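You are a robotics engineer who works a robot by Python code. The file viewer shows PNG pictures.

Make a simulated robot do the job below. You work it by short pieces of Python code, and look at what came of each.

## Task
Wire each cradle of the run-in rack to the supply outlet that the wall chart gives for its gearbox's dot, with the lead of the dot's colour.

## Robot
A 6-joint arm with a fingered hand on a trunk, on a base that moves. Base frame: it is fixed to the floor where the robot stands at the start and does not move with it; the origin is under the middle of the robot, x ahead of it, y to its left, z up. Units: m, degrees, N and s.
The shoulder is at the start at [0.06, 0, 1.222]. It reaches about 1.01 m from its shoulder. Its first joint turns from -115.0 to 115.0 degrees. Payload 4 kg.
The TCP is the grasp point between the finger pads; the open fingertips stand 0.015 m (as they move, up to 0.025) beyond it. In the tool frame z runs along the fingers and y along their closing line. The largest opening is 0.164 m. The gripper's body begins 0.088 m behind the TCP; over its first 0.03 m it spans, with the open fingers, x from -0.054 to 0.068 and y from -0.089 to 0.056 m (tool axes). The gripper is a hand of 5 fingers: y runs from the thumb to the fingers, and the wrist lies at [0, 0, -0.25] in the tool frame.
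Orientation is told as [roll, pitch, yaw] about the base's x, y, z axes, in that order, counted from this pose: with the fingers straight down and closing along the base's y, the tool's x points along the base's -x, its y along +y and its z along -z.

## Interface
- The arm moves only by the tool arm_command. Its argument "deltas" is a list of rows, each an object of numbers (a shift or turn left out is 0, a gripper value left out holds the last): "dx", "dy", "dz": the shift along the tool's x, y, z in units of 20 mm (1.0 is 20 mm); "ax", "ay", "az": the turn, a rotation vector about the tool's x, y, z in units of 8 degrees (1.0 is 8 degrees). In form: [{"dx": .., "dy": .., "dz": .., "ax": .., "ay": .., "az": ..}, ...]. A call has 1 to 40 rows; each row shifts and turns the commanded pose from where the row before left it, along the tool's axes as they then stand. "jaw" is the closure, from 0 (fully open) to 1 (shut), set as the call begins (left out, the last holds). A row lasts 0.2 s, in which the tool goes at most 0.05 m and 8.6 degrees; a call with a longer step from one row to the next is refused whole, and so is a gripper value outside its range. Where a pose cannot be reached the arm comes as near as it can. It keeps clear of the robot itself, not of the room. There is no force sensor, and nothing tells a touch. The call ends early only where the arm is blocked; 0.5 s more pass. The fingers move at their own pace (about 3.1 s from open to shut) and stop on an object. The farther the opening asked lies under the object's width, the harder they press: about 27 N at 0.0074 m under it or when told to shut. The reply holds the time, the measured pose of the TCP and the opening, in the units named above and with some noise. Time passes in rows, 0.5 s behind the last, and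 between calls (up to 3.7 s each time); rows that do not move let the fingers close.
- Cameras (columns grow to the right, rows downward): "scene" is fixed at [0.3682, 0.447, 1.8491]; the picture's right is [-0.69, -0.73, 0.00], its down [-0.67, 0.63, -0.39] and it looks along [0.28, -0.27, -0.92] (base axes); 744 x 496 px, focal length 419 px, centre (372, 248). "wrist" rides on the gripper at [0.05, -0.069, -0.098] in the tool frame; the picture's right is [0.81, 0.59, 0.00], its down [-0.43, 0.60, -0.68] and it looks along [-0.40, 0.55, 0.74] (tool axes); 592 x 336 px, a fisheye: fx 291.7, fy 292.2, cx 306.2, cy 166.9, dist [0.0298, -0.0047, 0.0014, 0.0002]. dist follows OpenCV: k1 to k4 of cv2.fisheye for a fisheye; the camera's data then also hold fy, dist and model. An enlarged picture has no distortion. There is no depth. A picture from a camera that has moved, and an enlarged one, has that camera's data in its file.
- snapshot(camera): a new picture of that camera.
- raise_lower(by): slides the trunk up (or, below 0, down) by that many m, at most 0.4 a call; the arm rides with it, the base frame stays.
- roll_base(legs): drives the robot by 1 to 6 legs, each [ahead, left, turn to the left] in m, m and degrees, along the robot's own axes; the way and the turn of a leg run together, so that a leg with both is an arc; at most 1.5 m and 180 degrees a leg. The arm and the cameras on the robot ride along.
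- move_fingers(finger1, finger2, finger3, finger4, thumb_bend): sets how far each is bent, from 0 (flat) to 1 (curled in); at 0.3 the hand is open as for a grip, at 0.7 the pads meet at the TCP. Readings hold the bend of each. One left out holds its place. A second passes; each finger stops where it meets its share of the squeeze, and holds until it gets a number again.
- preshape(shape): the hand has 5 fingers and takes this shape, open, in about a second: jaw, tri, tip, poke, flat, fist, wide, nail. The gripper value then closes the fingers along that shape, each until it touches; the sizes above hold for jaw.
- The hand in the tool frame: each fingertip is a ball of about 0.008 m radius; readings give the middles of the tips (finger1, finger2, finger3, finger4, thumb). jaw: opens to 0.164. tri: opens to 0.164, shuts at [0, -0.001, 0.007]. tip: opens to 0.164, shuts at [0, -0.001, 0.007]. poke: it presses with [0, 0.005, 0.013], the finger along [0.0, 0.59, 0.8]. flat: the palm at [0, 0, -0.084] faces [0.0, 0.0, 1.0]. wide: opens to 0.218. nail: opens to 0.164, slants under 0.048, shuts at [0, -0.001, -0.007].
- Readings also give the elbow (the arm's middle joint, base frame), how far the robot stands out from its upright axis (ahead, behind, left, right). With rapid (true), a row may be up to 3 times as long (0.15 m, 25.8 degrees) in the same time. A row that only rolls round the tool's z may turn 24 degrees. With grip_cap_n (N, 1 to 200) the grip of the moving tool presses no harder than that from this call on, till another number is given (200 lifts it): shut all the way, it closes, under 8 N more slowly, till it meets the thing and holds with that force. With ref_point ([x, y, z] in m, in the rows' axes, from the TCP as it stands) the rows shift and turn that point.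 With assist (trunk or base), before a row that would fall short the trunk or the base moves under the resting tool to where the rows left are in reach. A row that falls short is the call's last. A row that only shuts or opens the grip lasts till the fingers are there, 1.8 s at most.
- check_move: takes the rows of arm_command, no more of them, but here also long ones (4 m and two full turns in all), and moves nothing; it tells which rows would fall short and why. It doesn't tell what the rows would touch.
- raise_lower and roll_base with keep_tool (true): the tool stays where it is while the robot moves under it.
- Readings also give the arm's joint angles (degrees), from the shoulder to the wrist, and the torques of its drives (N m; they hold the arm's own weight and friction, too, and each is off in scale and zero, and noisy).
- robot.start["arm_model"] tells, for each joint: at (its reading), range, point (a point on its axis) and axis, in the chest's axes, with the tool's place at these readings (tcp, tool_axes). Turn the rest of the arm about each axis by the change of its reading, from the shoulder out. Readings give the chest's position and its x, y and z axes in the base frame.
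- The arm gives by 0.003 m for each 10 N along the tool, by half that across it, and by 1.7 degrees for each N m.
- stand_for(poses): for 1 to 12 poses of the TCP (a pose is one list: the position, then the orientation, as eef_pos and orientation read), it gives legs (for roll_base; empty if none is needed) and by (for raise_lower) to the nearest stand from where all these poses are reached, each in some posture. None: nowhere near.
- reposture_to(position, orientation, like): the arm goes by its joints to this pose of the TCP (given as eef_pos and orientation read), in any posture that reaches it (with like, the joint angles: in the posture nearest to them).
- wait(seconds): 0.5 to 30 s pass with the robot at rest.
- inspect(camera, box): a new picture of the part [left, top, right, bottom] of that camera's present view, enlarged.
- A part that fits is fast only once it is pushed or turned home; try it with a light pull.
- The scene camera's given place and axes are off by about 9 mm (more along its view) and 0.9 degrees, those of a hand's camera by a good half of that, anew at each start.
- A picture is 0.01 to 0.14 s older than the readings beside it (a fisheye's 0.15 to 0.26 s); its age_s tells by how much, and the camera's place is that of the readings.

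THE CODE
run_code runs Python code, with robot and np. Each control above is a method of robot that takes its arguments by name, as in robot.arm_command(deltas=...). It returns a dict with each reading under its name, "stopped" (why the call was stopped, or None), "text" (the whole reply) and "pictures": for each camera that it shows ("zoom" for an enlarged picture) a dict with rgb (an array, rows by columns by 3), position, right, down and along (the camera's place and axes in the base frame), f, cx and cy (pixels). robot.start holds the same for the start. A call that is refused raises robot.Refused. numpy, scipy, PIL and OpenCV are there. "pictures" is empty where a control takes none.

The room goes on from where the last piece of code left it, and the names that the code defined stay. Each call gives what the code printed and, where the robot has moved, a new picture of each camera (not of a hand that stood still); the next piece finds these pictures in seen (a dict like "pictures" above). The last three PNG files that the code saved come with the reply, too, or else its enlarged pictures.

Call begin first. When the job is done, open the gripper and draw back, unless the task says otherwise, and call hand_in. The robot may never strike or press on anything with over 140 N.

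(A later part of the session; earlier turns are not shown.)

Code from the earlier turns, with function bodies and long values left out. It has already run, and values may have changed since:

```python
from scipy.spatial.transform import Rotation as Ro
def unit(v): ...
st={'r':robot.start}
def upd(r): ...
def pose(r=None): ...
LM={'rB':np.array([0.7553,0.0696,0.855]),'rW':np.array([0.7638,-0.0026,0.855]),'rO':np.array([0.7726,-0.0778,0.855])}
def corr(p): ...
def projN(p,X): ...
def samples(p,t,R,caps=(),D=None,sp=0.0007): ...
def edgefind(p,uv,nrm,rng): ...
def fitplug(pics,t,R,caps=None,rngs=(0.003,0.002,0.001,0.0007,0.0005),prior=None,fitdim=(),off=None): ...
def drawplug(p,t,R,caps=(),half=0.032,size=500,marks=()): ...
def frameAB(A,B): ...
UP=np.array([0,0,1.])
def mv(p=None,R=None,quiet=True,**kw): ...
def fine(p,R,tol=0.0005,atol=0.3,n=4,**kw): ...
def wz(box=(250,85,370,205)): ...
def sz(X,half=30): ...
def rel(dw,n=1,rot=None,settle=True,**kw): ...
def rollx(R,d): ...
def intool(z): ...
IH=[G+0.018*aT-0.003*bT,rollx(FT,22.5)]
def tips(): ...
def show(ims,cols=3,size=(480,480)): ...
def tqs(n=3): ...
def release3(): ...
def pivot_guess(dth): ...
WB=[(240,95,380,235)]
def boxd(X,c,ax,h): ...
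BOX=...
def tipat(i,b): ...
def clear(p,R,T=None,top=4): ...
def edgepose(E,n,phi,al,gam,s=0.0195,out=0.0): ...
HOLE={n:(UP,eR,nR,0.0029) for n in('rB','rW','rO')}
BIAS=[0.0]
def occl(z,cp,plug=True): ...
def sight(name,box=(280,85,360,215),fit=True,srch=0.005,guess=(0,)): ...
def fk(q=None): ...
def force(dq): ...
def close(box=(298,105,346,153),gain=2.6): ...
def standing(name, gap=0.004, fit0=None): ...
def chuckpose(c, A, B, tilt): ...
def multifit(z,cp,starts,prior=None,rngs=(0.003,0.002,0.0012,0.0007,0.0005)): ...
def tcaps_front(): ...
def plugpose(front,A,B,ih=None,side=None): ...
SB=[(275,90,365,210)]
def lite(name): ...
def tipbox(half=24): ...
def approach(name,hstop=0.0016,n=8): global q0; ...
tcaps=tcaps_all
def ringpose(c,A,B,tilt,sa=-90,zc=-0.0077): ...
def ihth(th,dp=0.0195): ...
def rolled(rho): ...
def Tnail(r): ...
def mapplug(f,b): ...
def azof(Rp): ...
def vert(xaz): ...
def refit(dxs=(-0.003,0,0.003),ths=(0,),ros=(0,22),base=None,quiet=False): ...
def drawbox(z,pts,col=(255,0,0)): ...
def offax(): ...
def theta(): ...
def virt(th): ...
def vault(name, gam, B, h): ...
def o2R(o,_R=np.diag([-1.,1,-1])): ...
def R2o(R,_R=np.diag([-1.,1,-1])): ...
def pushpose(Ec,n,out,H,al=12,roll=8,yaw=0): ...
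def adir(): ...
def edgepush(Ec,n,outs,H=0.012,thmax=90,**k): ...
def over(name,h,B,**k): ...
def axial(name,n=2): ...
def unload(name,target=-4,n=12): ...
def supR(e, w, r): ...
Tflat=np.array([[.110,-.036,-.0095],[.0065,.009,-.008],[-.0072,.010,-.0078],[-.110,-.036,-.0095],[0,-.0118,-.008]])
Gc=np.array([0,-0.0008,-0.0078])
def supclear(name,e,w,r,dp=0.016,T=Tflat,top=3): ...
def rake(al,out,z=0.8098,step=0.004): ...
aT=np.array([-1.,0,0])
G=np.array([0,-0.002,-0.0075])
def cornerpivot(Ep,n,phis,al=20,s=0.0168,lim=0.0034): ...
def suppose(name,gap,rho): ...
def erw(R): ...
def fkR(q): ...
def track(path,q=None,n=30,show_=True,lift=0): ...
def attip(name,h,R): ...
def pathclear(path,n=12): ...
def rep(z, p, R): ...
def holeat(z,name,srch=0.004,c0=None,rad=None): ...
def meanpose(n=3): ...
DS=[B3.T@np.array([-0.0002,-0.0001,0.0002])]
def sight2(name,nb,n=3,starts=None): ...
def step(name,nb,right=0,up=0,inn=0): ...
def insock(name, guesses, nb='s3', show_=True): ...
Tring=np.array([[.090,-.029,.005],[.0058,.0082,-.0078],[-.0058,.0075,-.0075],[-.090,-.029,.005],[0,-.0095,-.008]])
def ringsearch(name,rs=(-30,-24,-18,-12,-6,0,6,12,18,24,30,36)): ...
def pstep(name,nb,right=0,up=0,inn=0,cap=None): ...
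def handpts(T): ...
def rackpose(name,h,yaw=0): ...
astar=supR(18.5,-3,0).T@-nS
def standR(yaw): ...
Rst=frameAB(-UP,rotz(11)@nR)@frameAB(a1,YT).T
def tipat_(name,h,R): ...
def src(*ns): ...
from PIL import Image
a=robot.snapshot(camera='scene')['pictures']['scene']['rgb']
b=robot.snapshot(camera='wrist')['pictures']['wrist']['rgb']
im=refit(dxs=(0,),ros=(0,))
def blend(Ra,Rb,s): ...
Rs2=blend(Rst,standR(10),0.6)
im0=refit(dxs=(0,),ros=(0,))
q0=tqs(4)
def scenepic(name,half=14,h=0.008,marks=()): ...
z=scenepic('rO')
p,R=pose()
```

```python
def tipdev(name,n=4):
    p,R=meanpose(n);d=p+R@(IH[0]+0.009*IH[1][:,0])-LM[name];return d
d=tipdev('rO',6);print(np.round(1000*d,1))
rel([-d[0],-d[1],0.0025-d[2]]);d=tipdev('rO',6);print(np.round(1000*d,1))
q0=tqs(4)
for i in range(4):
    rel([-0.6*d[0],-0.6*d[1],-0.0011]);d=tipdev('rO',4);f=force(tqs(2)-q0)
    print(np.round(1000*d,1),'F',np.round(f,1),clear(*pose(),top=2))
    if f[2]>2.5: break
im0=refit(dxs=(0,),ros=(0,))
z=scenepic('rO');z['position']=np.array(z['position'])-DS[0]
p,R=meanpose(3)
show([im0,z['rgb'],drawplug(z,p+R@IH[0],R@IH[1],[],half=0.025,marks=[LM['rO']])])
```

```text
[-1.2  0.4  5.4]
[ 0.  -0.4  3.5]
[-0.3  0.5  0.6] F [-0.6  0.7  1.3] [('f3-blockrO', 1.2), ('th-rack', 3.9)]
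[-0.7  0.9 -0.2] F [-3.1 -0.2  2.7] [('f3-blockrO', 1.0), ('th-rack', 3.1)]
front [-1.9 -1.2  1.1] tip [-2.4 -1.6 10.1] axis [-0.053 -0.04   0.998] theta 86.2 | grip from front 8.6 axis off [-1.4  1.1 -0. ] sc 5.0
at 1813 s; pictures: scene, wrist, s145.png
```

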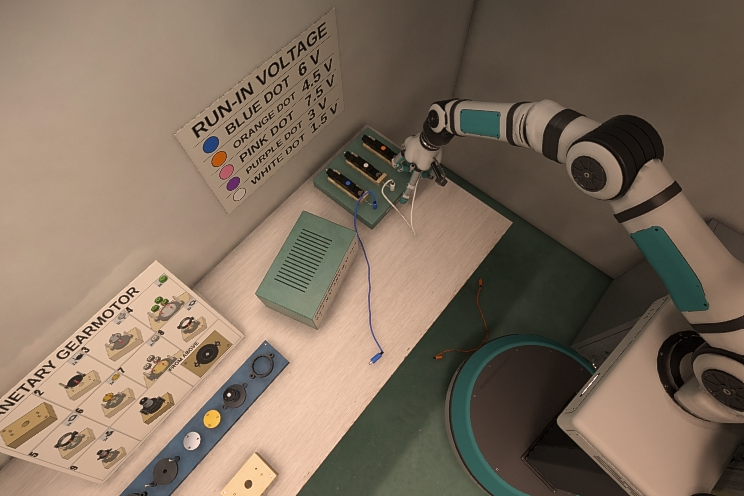

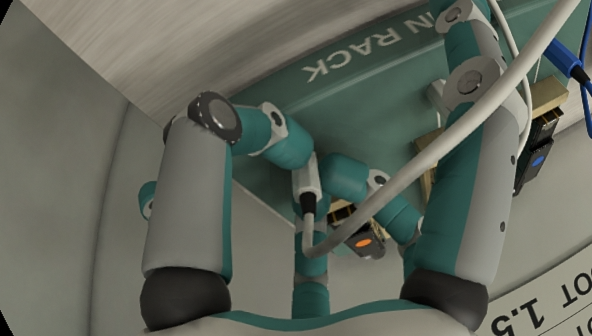

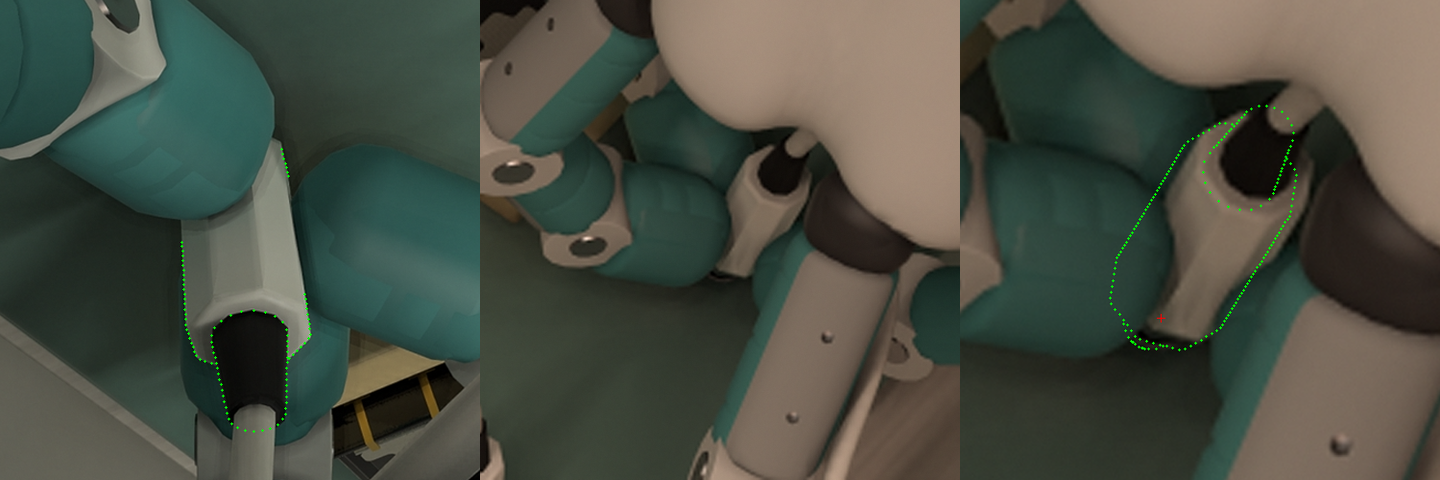

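```python
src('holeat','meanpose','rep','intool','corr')
def joint(name,DSx,n=3,starts=None,pr=True):
    nn=HOLE[name][0];p,R=meanpose(n);zs_=dict(corr(sz(LM[name]+0.018*nn,20)));zs_['position']=np.array(zs_['position'])-DSx
    zw=rep(intool(wz(WB[0])),p,R);cp=[(p+R@a,p+R@b,r) for a,b,r in tcaps()];best=None
    for t0_,R0_ in (starts or [IH]):
        t_,R_=fitplug([zw,zs_],p+R@t0_,R@R0_,[cp,cp],rngs=(0.0015,0.001,0.0007,0.0005,0.0004));sc=0
        for z in (zw,zs_):
            sm=samples(z,t_,R_,cp)
            if len(sm)>10: sc+=np.sqrt(edgefind(z,projN(z,t_+np.array([o[5] for o in sm])@R_.T),np.array([o[4] for o in sm]),2.5)[1]).mean()
        if best is None or sc>best[0]: best=(sc,t_,R_)
    sc,t_,R_=best;IH[:]=[R.T@(t_-p),R.T@R_];a=R_[:,0];d=t_+0.009*a-LM[name]
    if pr: print('tip xyz',np.round(1000*d,1),'axis',np.round(a,2),'| ih',np.round(1000*IH[0],1),np.round(IH[1][:,0],2),'grip %.1f'%((IH[0]-G)@IH[1][:,0]*1000),'off',np.round(1000*offax(),1),'sc %.1f'%sc)
    return d,a,[drawplug(zw,t_,R_,cp,half=0.026),drawplug(zs_,t_,R_,cp,half=0.03,marks=[LM[name]])]
d,a,ims0=joint('rO',DS[0])
rel([0,0,0.008],2)
zs_=dict(corr(sz(LM['rO'],10)));zs_['position']=np.array(zs_['position'])-DS[0]
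c,s2,imh=holeat(zs_,'rO',srch=0.003);print('hole in scene',np.round(1000*(c-LM['rO']),2),s2)
DSr=DS[0]+(c-LM['rO'])
d,a,ims=joint('rO',DSr)
show(ims0+[imh]+ims+[zs_['rgb']])
```

```text
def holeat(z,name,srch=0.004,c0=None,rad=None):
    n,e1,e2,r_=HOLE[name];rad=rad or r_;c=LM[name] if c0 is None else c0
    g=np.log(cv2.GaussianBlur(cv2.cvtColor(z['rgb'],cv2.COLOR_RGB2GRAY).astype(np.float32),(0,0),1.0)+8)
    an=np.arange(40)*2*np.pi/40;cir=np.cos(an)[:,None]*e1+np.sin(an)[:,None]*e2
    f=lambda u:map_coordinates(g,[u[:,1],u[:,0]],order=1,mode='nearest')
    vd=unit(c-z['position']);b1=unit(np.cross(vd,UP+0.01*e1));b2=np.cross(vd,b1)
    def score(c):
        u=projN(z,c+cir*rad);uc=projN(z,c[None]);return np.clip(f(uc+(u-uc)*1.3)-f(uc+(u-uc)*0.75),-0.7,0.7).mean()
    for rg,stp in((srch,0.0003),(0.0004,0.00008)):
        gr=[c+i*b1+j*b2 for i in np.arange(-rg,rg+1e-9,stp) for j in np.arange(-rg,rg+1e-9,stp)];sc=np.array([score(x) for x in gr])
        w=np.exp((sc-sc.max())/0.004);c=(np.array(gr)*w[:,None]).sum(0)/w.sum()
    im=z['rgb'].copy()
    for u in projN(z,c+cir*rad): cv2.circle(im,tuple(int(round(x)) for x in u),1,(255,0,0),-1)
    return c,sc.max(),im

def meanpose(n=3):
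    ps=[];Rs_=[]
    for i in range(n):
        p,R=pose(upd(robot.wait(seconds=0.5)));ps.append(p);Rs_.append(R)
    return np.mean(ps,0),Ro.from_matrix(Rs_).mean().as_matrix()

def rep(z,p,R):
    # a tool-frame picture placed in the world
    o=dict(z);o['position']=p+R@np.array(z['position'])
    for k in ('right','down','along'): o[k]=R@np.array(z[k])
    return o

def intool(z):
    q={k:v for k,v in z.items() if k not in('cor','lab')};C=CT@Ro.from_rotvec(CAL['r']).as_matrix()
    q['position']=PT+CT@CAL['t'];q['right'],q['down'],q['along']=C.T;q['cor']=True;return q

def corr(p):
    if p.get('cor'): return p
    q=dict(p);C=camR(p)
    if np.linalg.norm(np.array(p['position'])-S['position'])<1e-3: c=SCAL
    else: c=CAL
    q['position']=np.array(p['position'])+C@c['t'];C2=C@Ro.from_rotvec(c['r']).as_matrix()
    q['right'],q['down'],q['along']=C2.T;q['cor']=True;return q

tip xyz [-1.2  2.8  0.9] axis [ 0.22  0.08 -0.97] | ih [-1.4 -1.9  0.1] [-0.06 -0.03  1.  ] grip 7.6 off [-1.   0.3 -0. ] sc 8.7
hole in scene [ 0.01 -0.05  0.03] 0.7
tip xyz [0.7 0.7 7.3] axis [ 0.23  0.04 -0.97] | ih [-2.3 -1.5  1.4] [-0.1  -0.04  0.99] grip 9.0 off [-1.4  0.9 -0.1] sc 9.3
at 1818 s; pictures: scene, wrist, s146.png
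```

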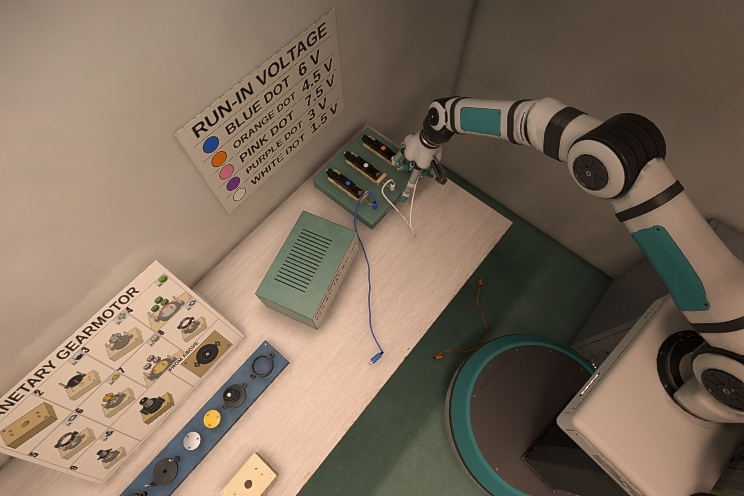

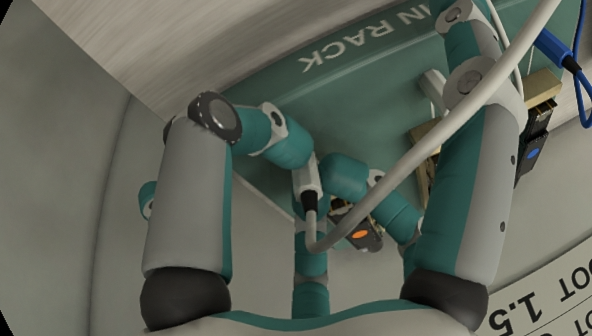

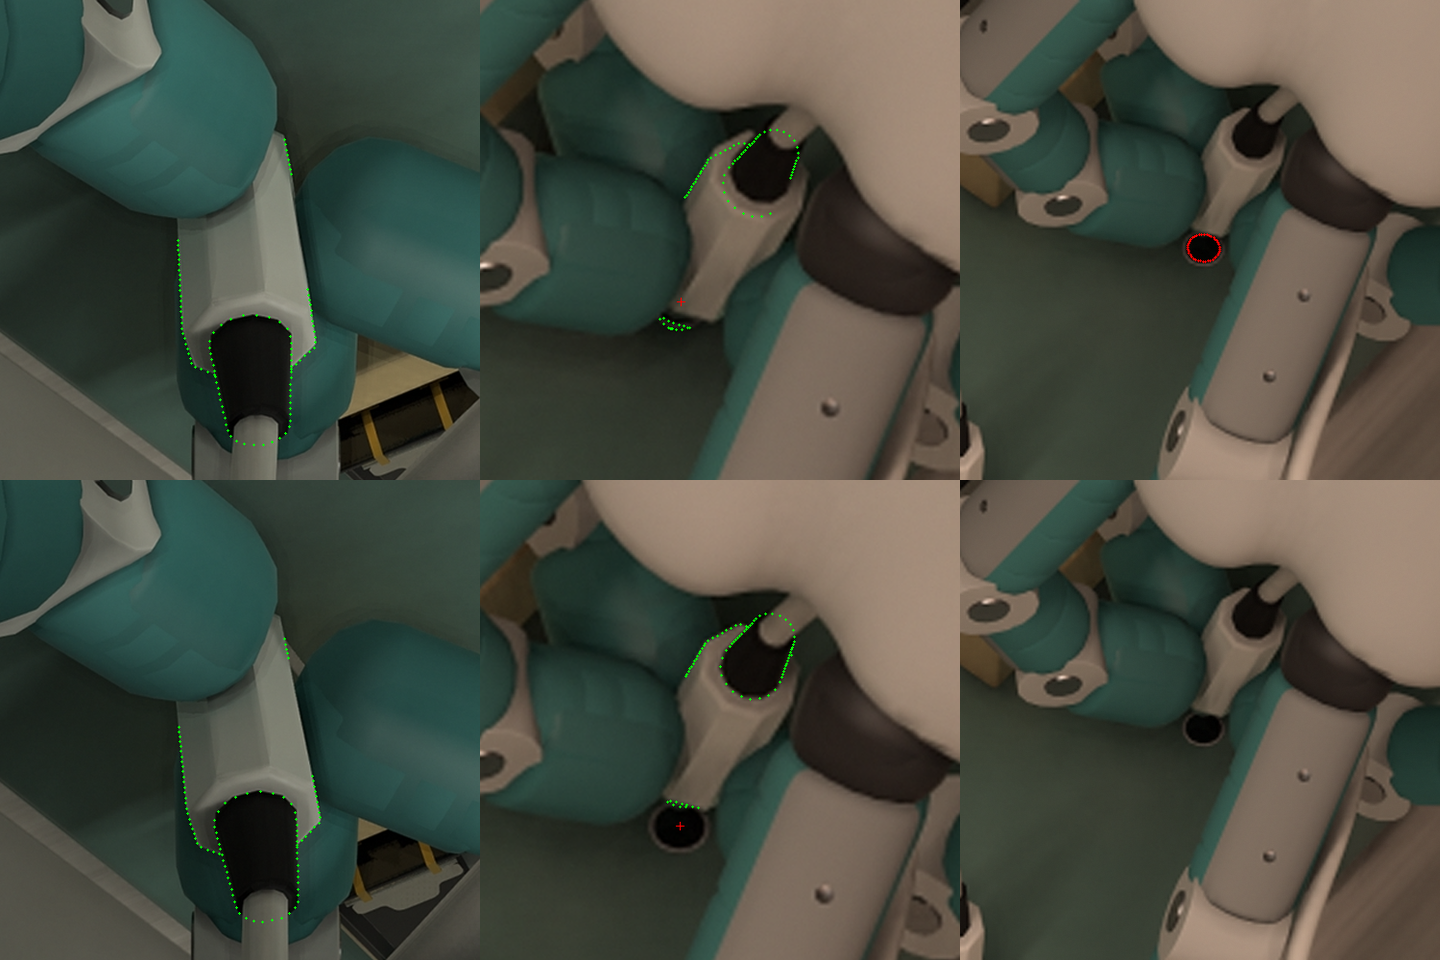

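```python
def starts3():
    return [(IH[0]+np.array(o),IH[1]) for o in ([0,0,0],[-0.0007,0.0005,0.0008],[0.0007,-0.0005,-0.0008])]
out=[]
rel([-d[0],-d[1],0.003-d[2]],2);d,a,ims=joint('rO',DSr,starts=starts3());q0=tqs(3);out+=ims
for i in range(4):
    rel([-0.7*d[0],-0.7*d[1],-0.0012]);d,a,ims=joint('rO',DSr,starts=starts3());f=force(tqs(2)-q0)
    print('    F',np.round(f,1),clear(*pose(),top=2));out+=ims
    if f[2]>3 or d[2]<-0.0015: break
show(out[-6:],cols=4,size=(450,450))
```

```text
tip xyz [-0.   0.4  3.9] axis [ 0.23  0.04 -0.97] | ih [-2.2 -1.6  1. ] [-0.1  -0.03  0.99] grip 8.7 off [-1.3  0.7 -0.1] sc 9.7
tip xyz [-1.   1.1  2. ] axis [ 0.2   0.1  -0.98] | ih [-0.8 -2.7  0.1] [-0.03 -0.05  1.  ] grip 7.6 off [-0.6 -0.4 -0. ] sc 9.4
    F [-1.5  0.6  0.4] [('f3-blockrO', 0.5), ('th-rack', 4.3)]
tip xyz [-0.3  0.7  0.6] axis [ 0.18  0.15 -0.97] | ih [-1.9 -0.4  2.1] [ 0.02 -0.05  1.  ] grip 9.5 off [-2.1  2.   0.1] sc 8.9
    F [-2.5  0.9  1.9] [('f3-blockrO', 1.9), ('th-rack', 4.3)]
tip xyz [-0.8  2.1  0.7] axis [ 0.18  0.15 -0.97] | ih [-1.  -1.6  0.6] [ 0.02 -0.05  1.  ] grip 8.0 off [-1.2  0.8  0.1] sc 8.9
    F [-3.6  0.2  3. ] [('f3-blockrO', 0.3), ('th-rack', 3.2)]
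tip xyz [-1.1  2.   1.1] axis [ 0.15  0.25 -0.96] | ih [ 0.5 -2.7 -1. ] [ 0.13 -0.05  0.99] grip 6.6 off [-0.4 -0.3  0. ] sc 7.2
    F [-2.7  0.4  2.1] [('f3-blockrO', -0.3), ('th-rack', 2.4)]
at 1836 s; pictures: scene, wrist, s147.png
```

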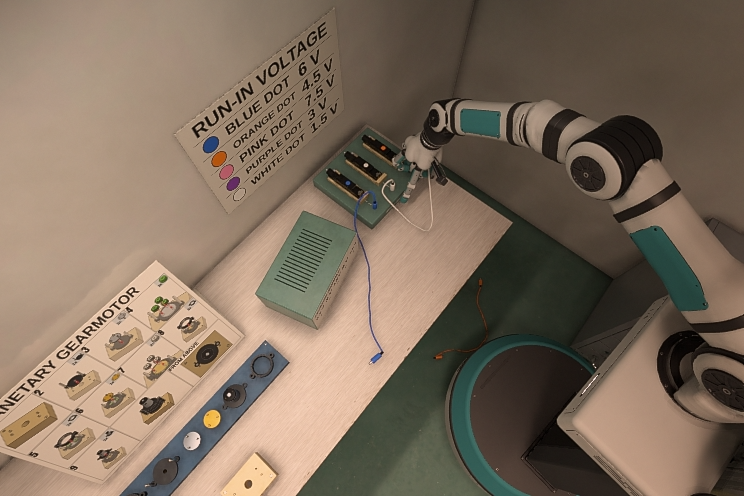

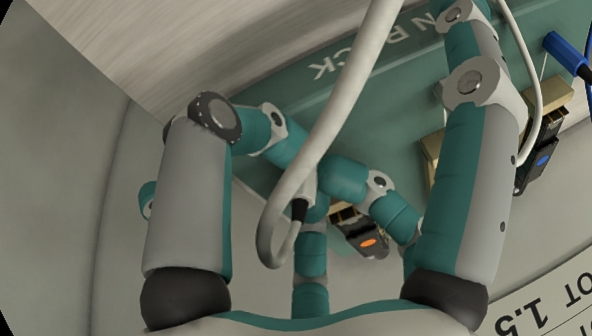

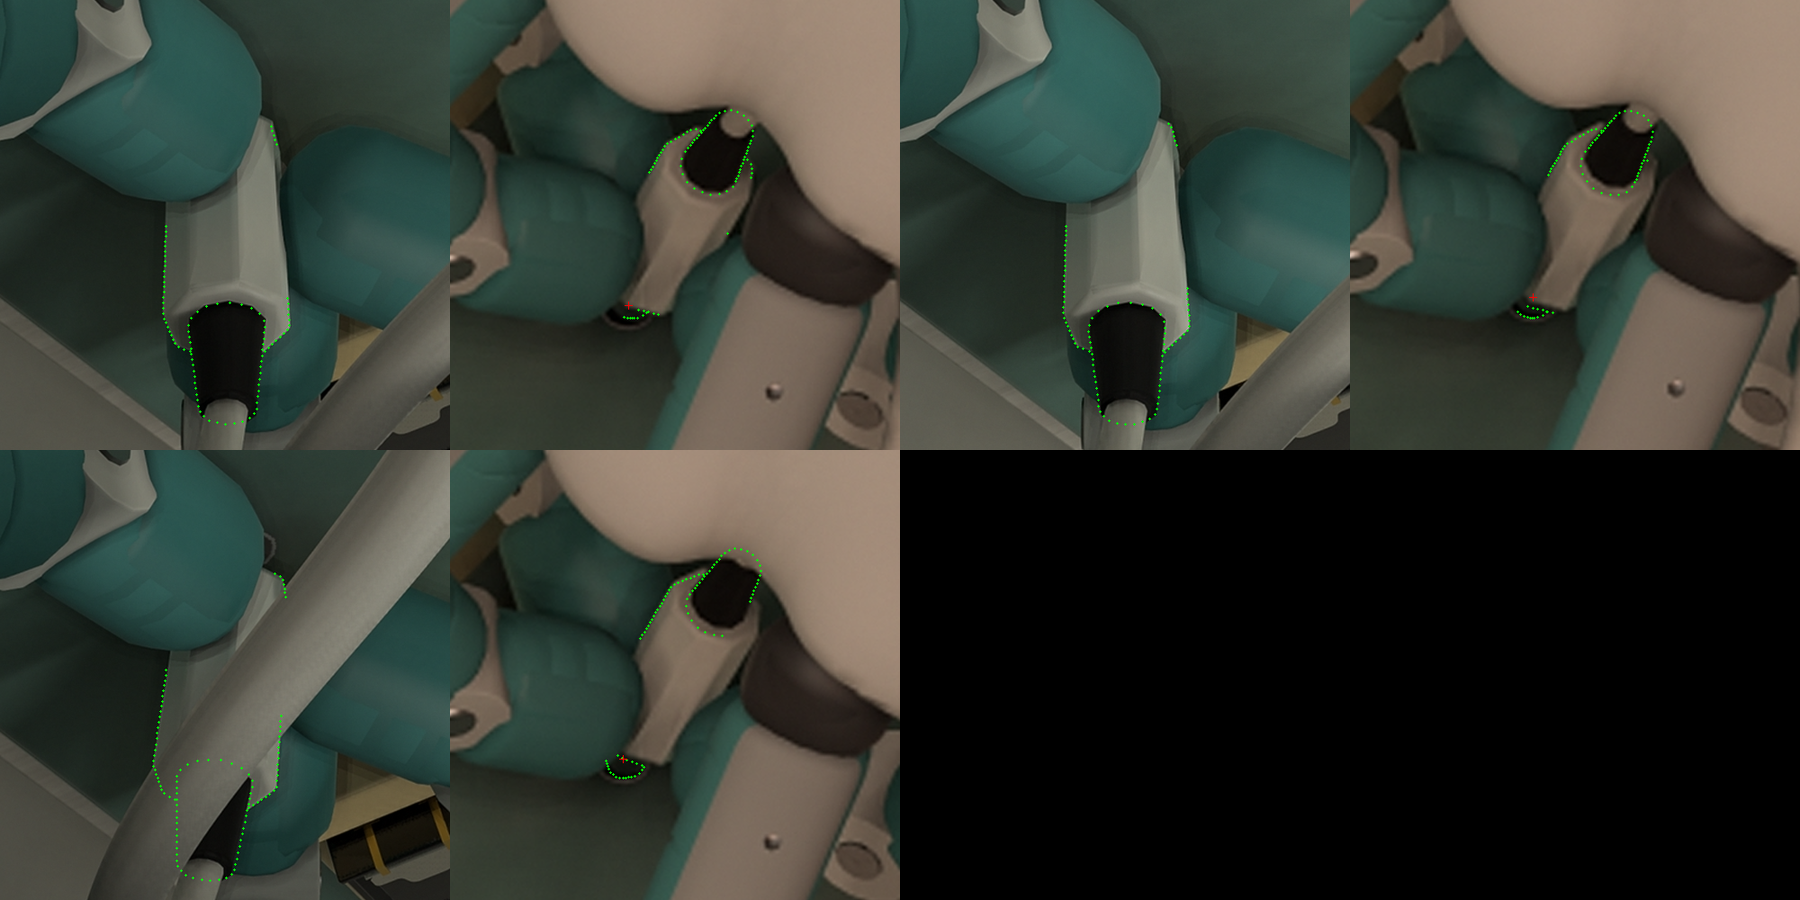

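```python
def look(name='rO',half=16,h=0.018,box=None):
    return [wz(box or WB[0])['rgb'],sz(LM[name]+h*HOLE[name][0],half)['rgb']]
rel([0,0.0025,0]);f=force(tqs(2)-q0);print('F',np.round(f,1),clear(*pose(),top=2));A1=look();tips()
upd(robot.arm_command(deltas=[{}]*4,jaw=0.92,grip_cap_n=200));f=force(tqs(2)-q0);print('F',np.round(f,1),st['r']['opening']);tips();A2=look()
show(A1+A2,cols=4,size=(450,450))
```

```text
F [-2.9 -2.1  2.5] [('f3-blockrO', -1.9), ('th-rack', 1.4)]
bend [0.28, 0.74, 0.73, 0.2, 0.62] [[88.0, -28.8, 4.6], [6.3, 8.8, -9.0], [-6.3, 11.2, -7.2], [-95.3, -31.0, 2.8], [0.2, -13.5, -7.8]]
F [-0.4  0.1  0.2] 0.0129
bend [0.25, 0.73, 0.72, 0.21, 0.61] [[92.2, -29.8, 2.8], [8.3, 10.1, -9.0], [-8.2, 12.7, -7.5], [-93.3, -30.9, 4.3], [0.0, -15.2, -7.0]]
at 1840 s; pictures: scene, wrist, s148.png
```

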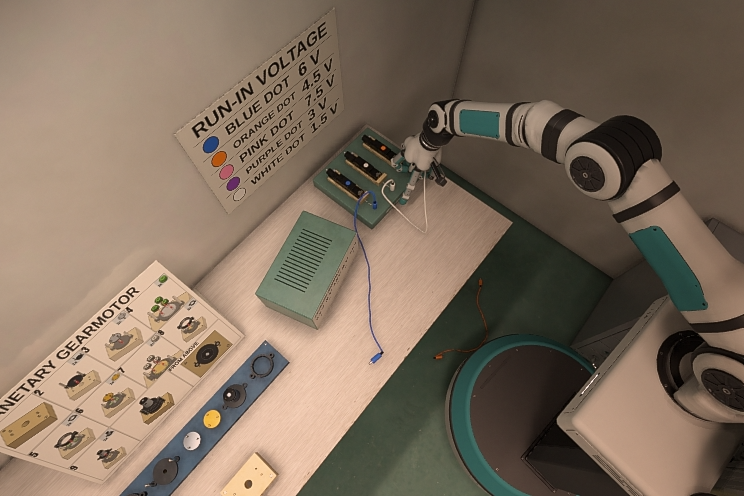

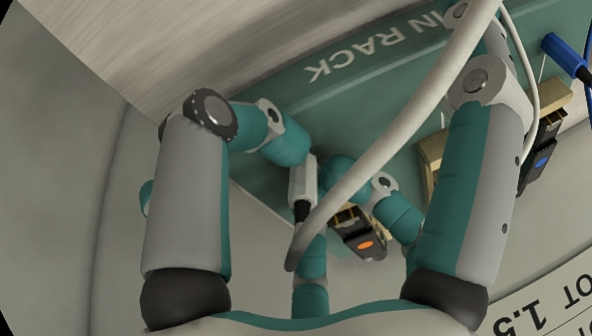

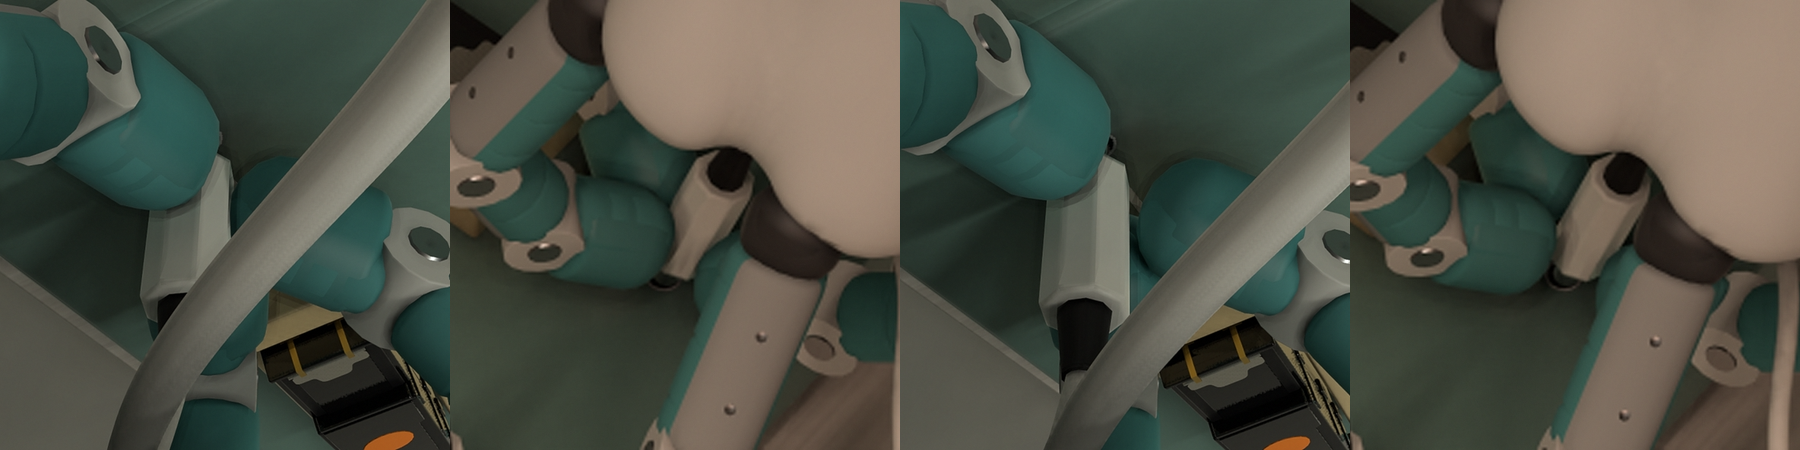

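```python
def stand2(name,fit0,DSx,n=2,gap=0.0075):
    nn,e1,e2,_=HOLE[name];p,R=meanpose(n);zs_=dict(corr(sz(LM[name]+0.022*nn,20)));zs_['position']=np.array(zs_['position'])-DSx
    zw=rep(intool(wz(WB[0])),p,R);cp=[(p+R@a,p+R@b,r) for a,b,r in tcaps()];best=None
    def pr(t,R_):
        x=t+0.009*R_[:,0]-LM[name];return np.array([x@e1/0.001,x@e2/0.001,(x@nn-(gap-0.009))/0.001])
    for da in ([0,0],[4,0],[-4,0],[0,4],[0,-4]):
      for ro in (0,22):
        R0_=rollx(Ro.from_rotvec(np.radians(da[0]*e1+da[1]*e2)).as_matrix()@fit0,ro);t0_=LM[name]+(gap-0.009)*nn-0.009*R0_[:,0]
        t_,R_=fitplug([zw,zs_],t0_,R0_,[cp,cp],rngs=(0.0015,0.001,0.0007,0.0005,0.0004),prior=pr);sc=0
        for z in (zw,zs_):
            sm=samples(z,t_,R_,cp)
            if len(sm)>10: sc+=np.sqrt(edgefind(z,projN(z,t_+np.array([o[5] for o in sm])@R_.T),np.array([o[4] for o in sm]),2.5)[1]).mean()
        if best is None or sc>best[0]: best=(sc,t_,R_)
    sc,t_,R_=best;IH[:]=[R.T@(t_-p),R.T@R_];a=R_[:,0];d=t_+0.009*a-LM[name]
    print('tip xyz',np.round(1000*d,1),'axis',np.round(a,2),'| ih',np.round(1000*IH[0],1),np.round(IH[1][:,0],2),'grip %.1f'%((IH[0]-G)@IH[1][:,0]*1000),'off',np.round(1000*offax(),1),'sc %.1f'%sc)
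    return t_,R_,[drawplug(zw,t_,R_,cp,half=0.028),drawplug(zs_,t_,R_,cp,half=0.03,marks=[LM[name]])]
Rp_=pose()[1]@IH[1]
t_,Rp_,ims=stand2('rO',Rp_,DSr);out=list(ims)
a=Rp_[:,0];up_=unit(-a*[0.6,0.6,1])
rel(0.006*up_,2);t_,Rp_,ims=stand2('rO',Rp_,DSr);out+=ims
show(out,cols=4,size=(450,450))
```

```text
tip xyz [-1.4  1.6  1.6] axis [ 0.15  0.19 -0.97] | ih [-0.7 -2.8 -3. ] [ 0.07 -0.06  1.  ] grip 4.5 off [-1.  -0.5  0. ] sc 9.3
tip xyz [-0.9  1.1  0.8] axis [ 0.15  0.11 -0.98] | ih [-0.2 -2.2  4.1] [-0.01 -0.09  1.  ] grip 11.5 off [-0.1  0.8  0.1] sc 9.6
at 1844 s; pictures: scene, wrist, s149.png
```

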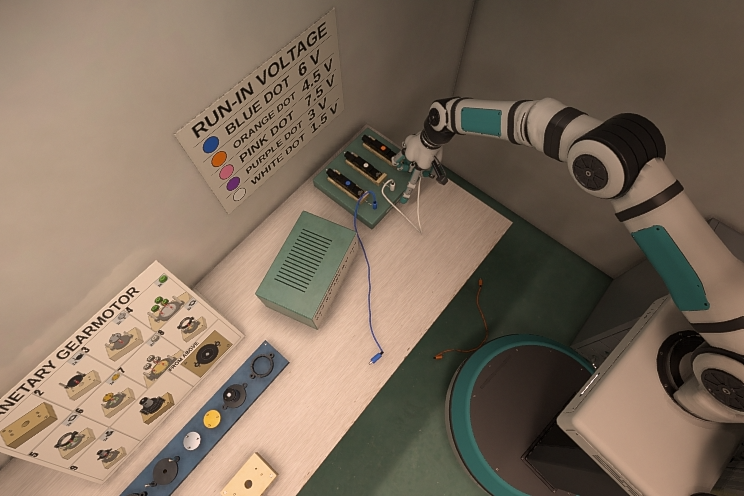

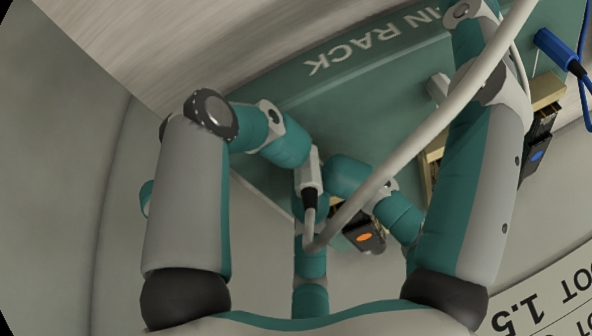

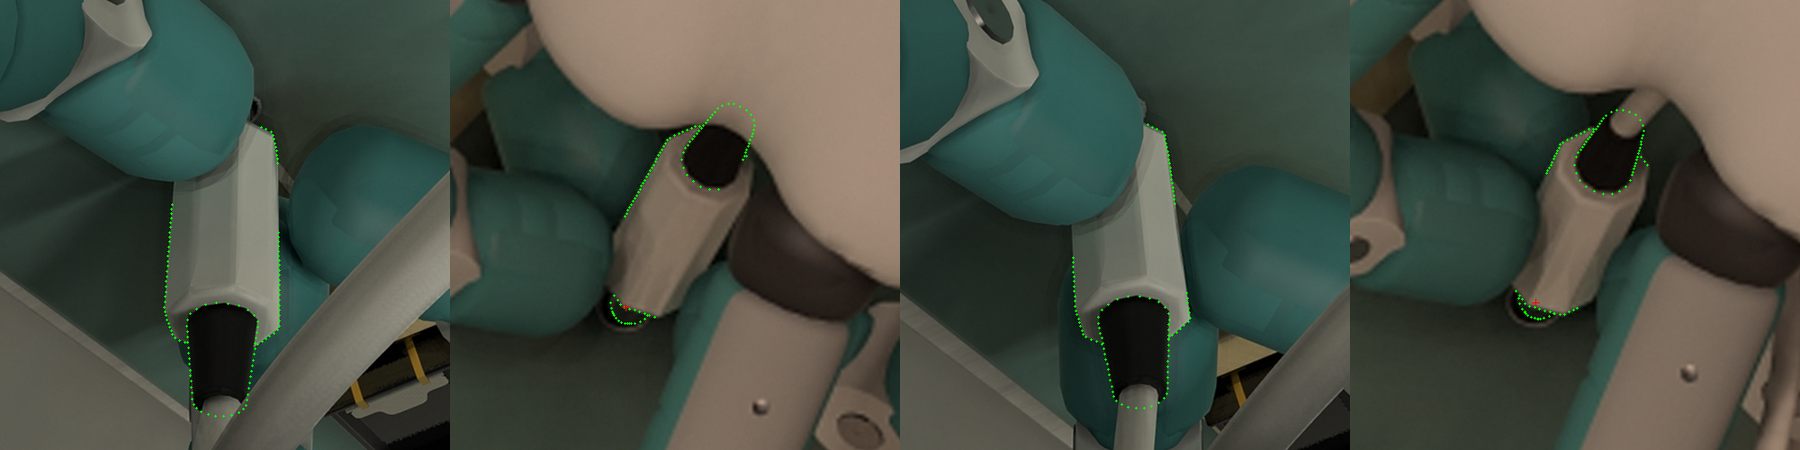

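```python
p,R=meanpose(4);g0=p+R@G;tipw=LM['rO']+np.array([-0.0006,0.0008,0.0003]);g1=tipw+0.034*UP;Rb=standR(10)
print(np.round(1000*(g0-LM['rO']),1),np.round(1000*(g1-LM['rO']),1));out=[]
for s in (0.33,0.66,1.0):
    Rr=blend(R,Rb,s);mv(g0+s*(g1-g0)-Rr@G,Rr,step=0.003,ang=1.5);t_,Rp_,ims=stand2('rO',Rp_,DSr,gap=0.009);out+=ims
    if np.linalg.norm(offax())>0.004: break
show(out,cols=3,size=(500,500))
```

```text
[-4.7 -1.4 20.8] [-0.6  0.8 34.3]
tip xyz [ 2.9 -2.2 -4.1] axis [ 0.11  0.04 -0.99] | ih [-6.8 -3.3 13.7] [-0.06 -0.16  0.99] grip 21.5 off [-5.5  2.1  0. ] sc 6.1
at 1848 s; pictures: scene, wrist, s150.png
```

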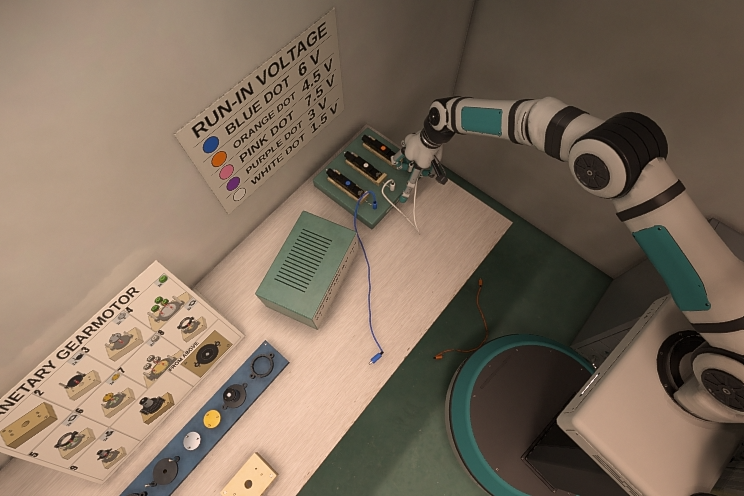

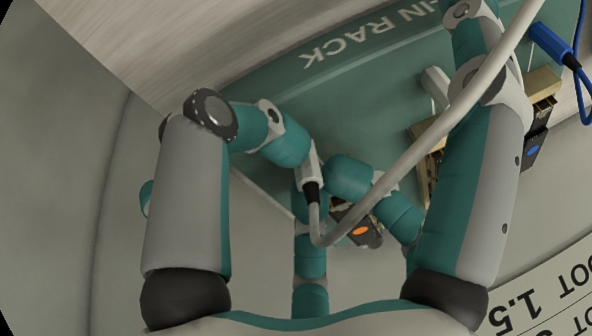

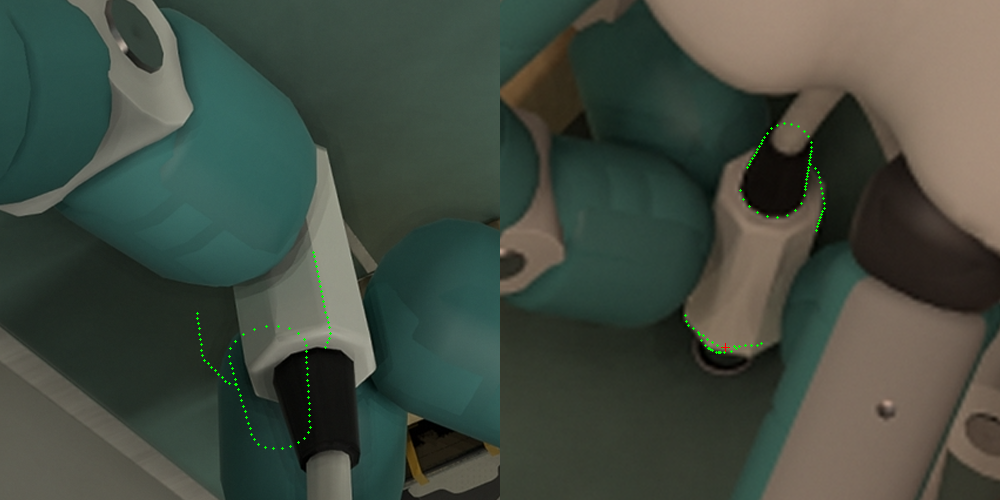

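```python
def ringaxis():
    p,R=meanpose(2);a=unit(tipw-(p+R@G));return frameAB(a,Rp_[:,1]) @ np.eye(3)
def fromring(Rold):
    p,R=meanpose(2);a=unit(tipw-(p+R@G));v=np.cross(Rold[:,0],a);return Ro.from_rotvec(v).as_matrix()@Rold
t_,Rp_,ims=stand2('rO',fromring(Rp_),DSr,gap=0.0095);out=list(ims)
if np.linalg.norm(offax())<0.004:
  for s in (0.66,1.0):
    Rr=blend(R,Rb,s);mv(g0+s*(g1-g0)-Rr@G,Rr,step=0.003,ang=1.5);t_,Rp_,ims=stand2('rO',fromring(Rp_),DSr,gap=0.0095);out+=ims
    if np.linalg.norm(offax())>0.004: break
show(out,cols=3,size=(500,500))
```

```text
tip xyz [-0.9  1.8  2.1] axis [ 0.09  0.04 -0.99] | ih [-1.3 -3.9  7.4] [-0.06 -0.18  0.98] grip 15.0 off [-0.4  0.8  0.1] sc 10.2
tip xyz [-1.   2.   2.4] axis [-0.01  0.07 -1.  ] | ih [-0.2 -5.7 10.4] [ 0.02 -0.29  0.96] grip 18.2 off [-0.5  1.5  0.4] sc 8.9
tip xyz [-1.6  2.3  1.4] axis [-0.06  0.02 -1.  ] | ih [  1.1 -10.9  14.9] [-0.02 -0.36  0.93] grip 24.1 off [ 1.5 -0.2 -0. ] sc 4.1
at 1855 s; pictures: scene, wrist, s151.png
```

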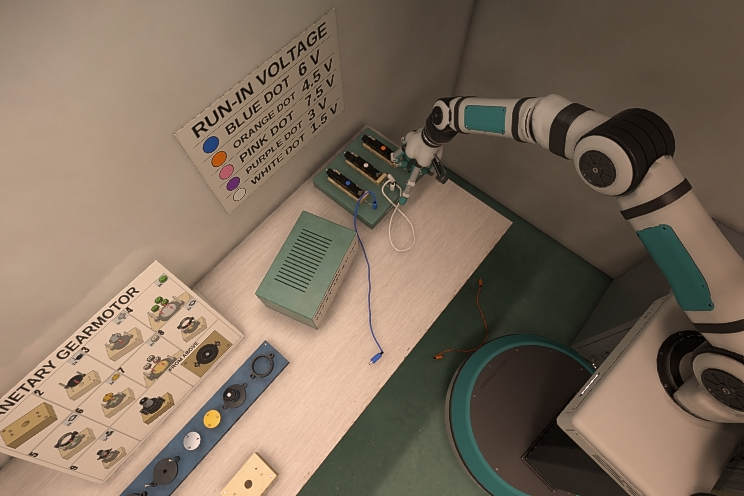

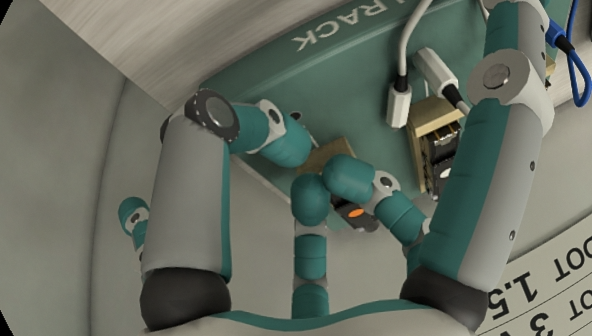

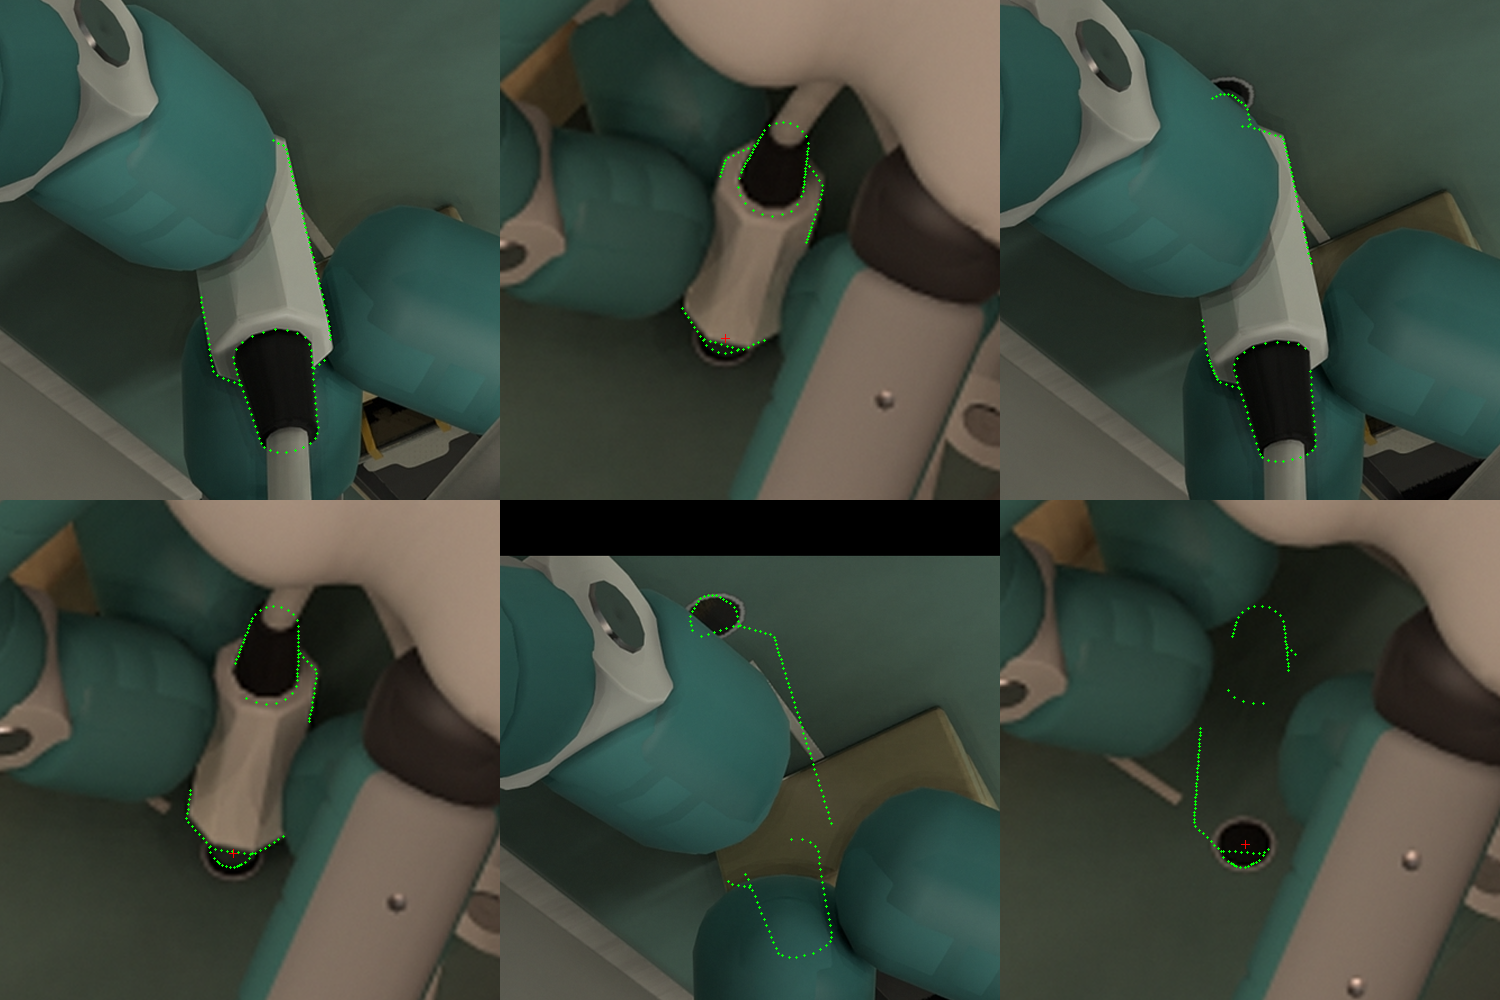

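```python
rel([0,0,0.03],2)
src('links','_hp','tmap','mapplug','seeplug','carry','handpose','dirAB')
print(Tring,Tflat,Gc,BOX.keys())
b=robot.snapshot(camera='wrist')['pictures']['wrist']['rgb']
z=sz(LM['rW'],55)
show([wz((330,20,500,190))['rgb'],z['rgb']],cols=2,size=(800,800))
```

```text
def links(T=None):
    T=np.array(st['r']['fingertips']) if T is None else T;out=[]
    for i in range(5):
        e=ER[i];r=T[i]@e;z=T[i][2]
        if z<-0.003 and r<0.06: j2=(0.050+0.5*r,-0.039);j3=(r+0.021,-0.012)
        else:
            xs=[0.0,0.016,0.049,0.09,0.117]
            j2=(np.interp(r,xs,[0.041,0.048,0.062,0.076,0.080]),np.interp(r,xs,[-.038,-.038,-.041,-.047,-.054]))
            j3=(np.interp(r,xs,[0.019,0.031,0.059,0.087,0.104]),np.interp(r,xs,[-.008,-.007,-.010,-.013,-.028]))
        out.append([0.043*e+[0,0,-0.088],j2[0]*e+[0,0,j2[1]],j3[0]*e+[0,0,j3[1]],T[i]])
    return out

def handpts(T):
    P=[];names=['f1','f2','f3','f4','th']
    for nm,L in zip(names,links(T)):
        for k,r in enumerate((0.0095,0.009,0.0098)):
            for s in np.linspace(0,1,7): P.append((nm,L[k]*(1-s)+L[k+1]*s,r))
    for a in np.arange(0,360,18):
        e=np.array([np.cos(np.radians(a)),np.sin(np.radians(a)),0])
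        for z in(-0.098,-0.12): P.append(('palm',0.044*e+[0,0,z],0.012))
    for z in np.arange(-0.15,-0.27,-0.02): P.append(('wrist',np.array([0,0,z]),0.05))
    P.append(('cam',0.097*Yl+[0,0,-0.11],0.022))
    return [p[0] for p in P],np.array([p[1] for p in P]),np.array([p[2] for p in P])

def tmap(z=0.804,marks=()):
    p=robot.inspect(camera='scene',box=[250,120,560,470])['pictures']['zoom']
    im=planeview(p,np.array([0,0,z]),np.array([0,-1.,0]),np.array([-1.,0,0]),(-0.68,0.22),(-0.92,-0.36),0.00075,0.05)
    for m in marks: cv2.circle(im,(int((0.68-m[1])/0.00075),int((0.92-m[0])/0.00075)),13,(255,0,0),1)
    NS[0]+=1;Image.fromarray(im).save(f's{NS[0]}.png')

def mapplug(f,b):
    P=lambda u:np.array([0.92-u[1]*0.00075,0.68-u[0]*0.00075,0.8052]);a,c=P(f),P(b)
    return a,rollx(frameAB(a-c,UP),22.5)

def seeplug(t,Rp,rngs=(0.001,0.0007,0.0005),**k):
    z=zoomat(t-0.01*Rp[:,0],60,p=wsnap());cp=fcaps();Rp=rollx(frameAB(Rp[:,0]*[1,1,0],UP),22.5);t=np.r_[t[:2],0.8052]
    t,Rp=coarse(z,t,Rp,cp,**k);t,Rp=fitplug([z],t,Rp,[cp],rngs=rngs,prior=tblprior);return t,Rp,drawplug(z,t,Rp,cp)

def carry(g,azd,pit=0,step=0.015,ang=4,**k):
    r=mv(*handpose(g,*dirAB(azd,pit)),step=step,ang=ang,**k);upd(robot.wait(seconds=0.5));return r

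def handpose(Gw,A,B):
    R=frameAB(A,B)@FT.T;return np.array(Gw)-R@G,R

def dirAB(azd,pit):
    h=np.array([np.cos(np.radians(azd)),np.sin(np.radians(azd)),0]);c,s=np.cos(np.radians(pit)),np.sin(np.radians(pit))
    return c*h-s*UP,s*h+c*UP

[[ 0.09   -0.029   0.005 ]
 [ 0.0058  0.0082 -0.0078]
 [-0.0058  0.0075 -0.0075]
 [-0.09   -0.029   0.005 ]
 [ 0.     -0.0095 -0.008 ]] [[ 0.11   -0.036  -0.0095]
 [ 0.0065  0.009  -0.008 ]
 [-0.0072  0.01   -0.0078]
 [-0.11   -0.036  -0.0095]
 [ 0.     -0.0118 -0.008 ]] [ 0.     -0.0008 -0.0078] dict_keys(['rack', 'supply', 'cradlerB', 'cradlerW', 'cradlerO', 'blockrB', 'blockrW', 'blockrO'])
at 1856 s; pictures: scene, wrist, s152.png
```

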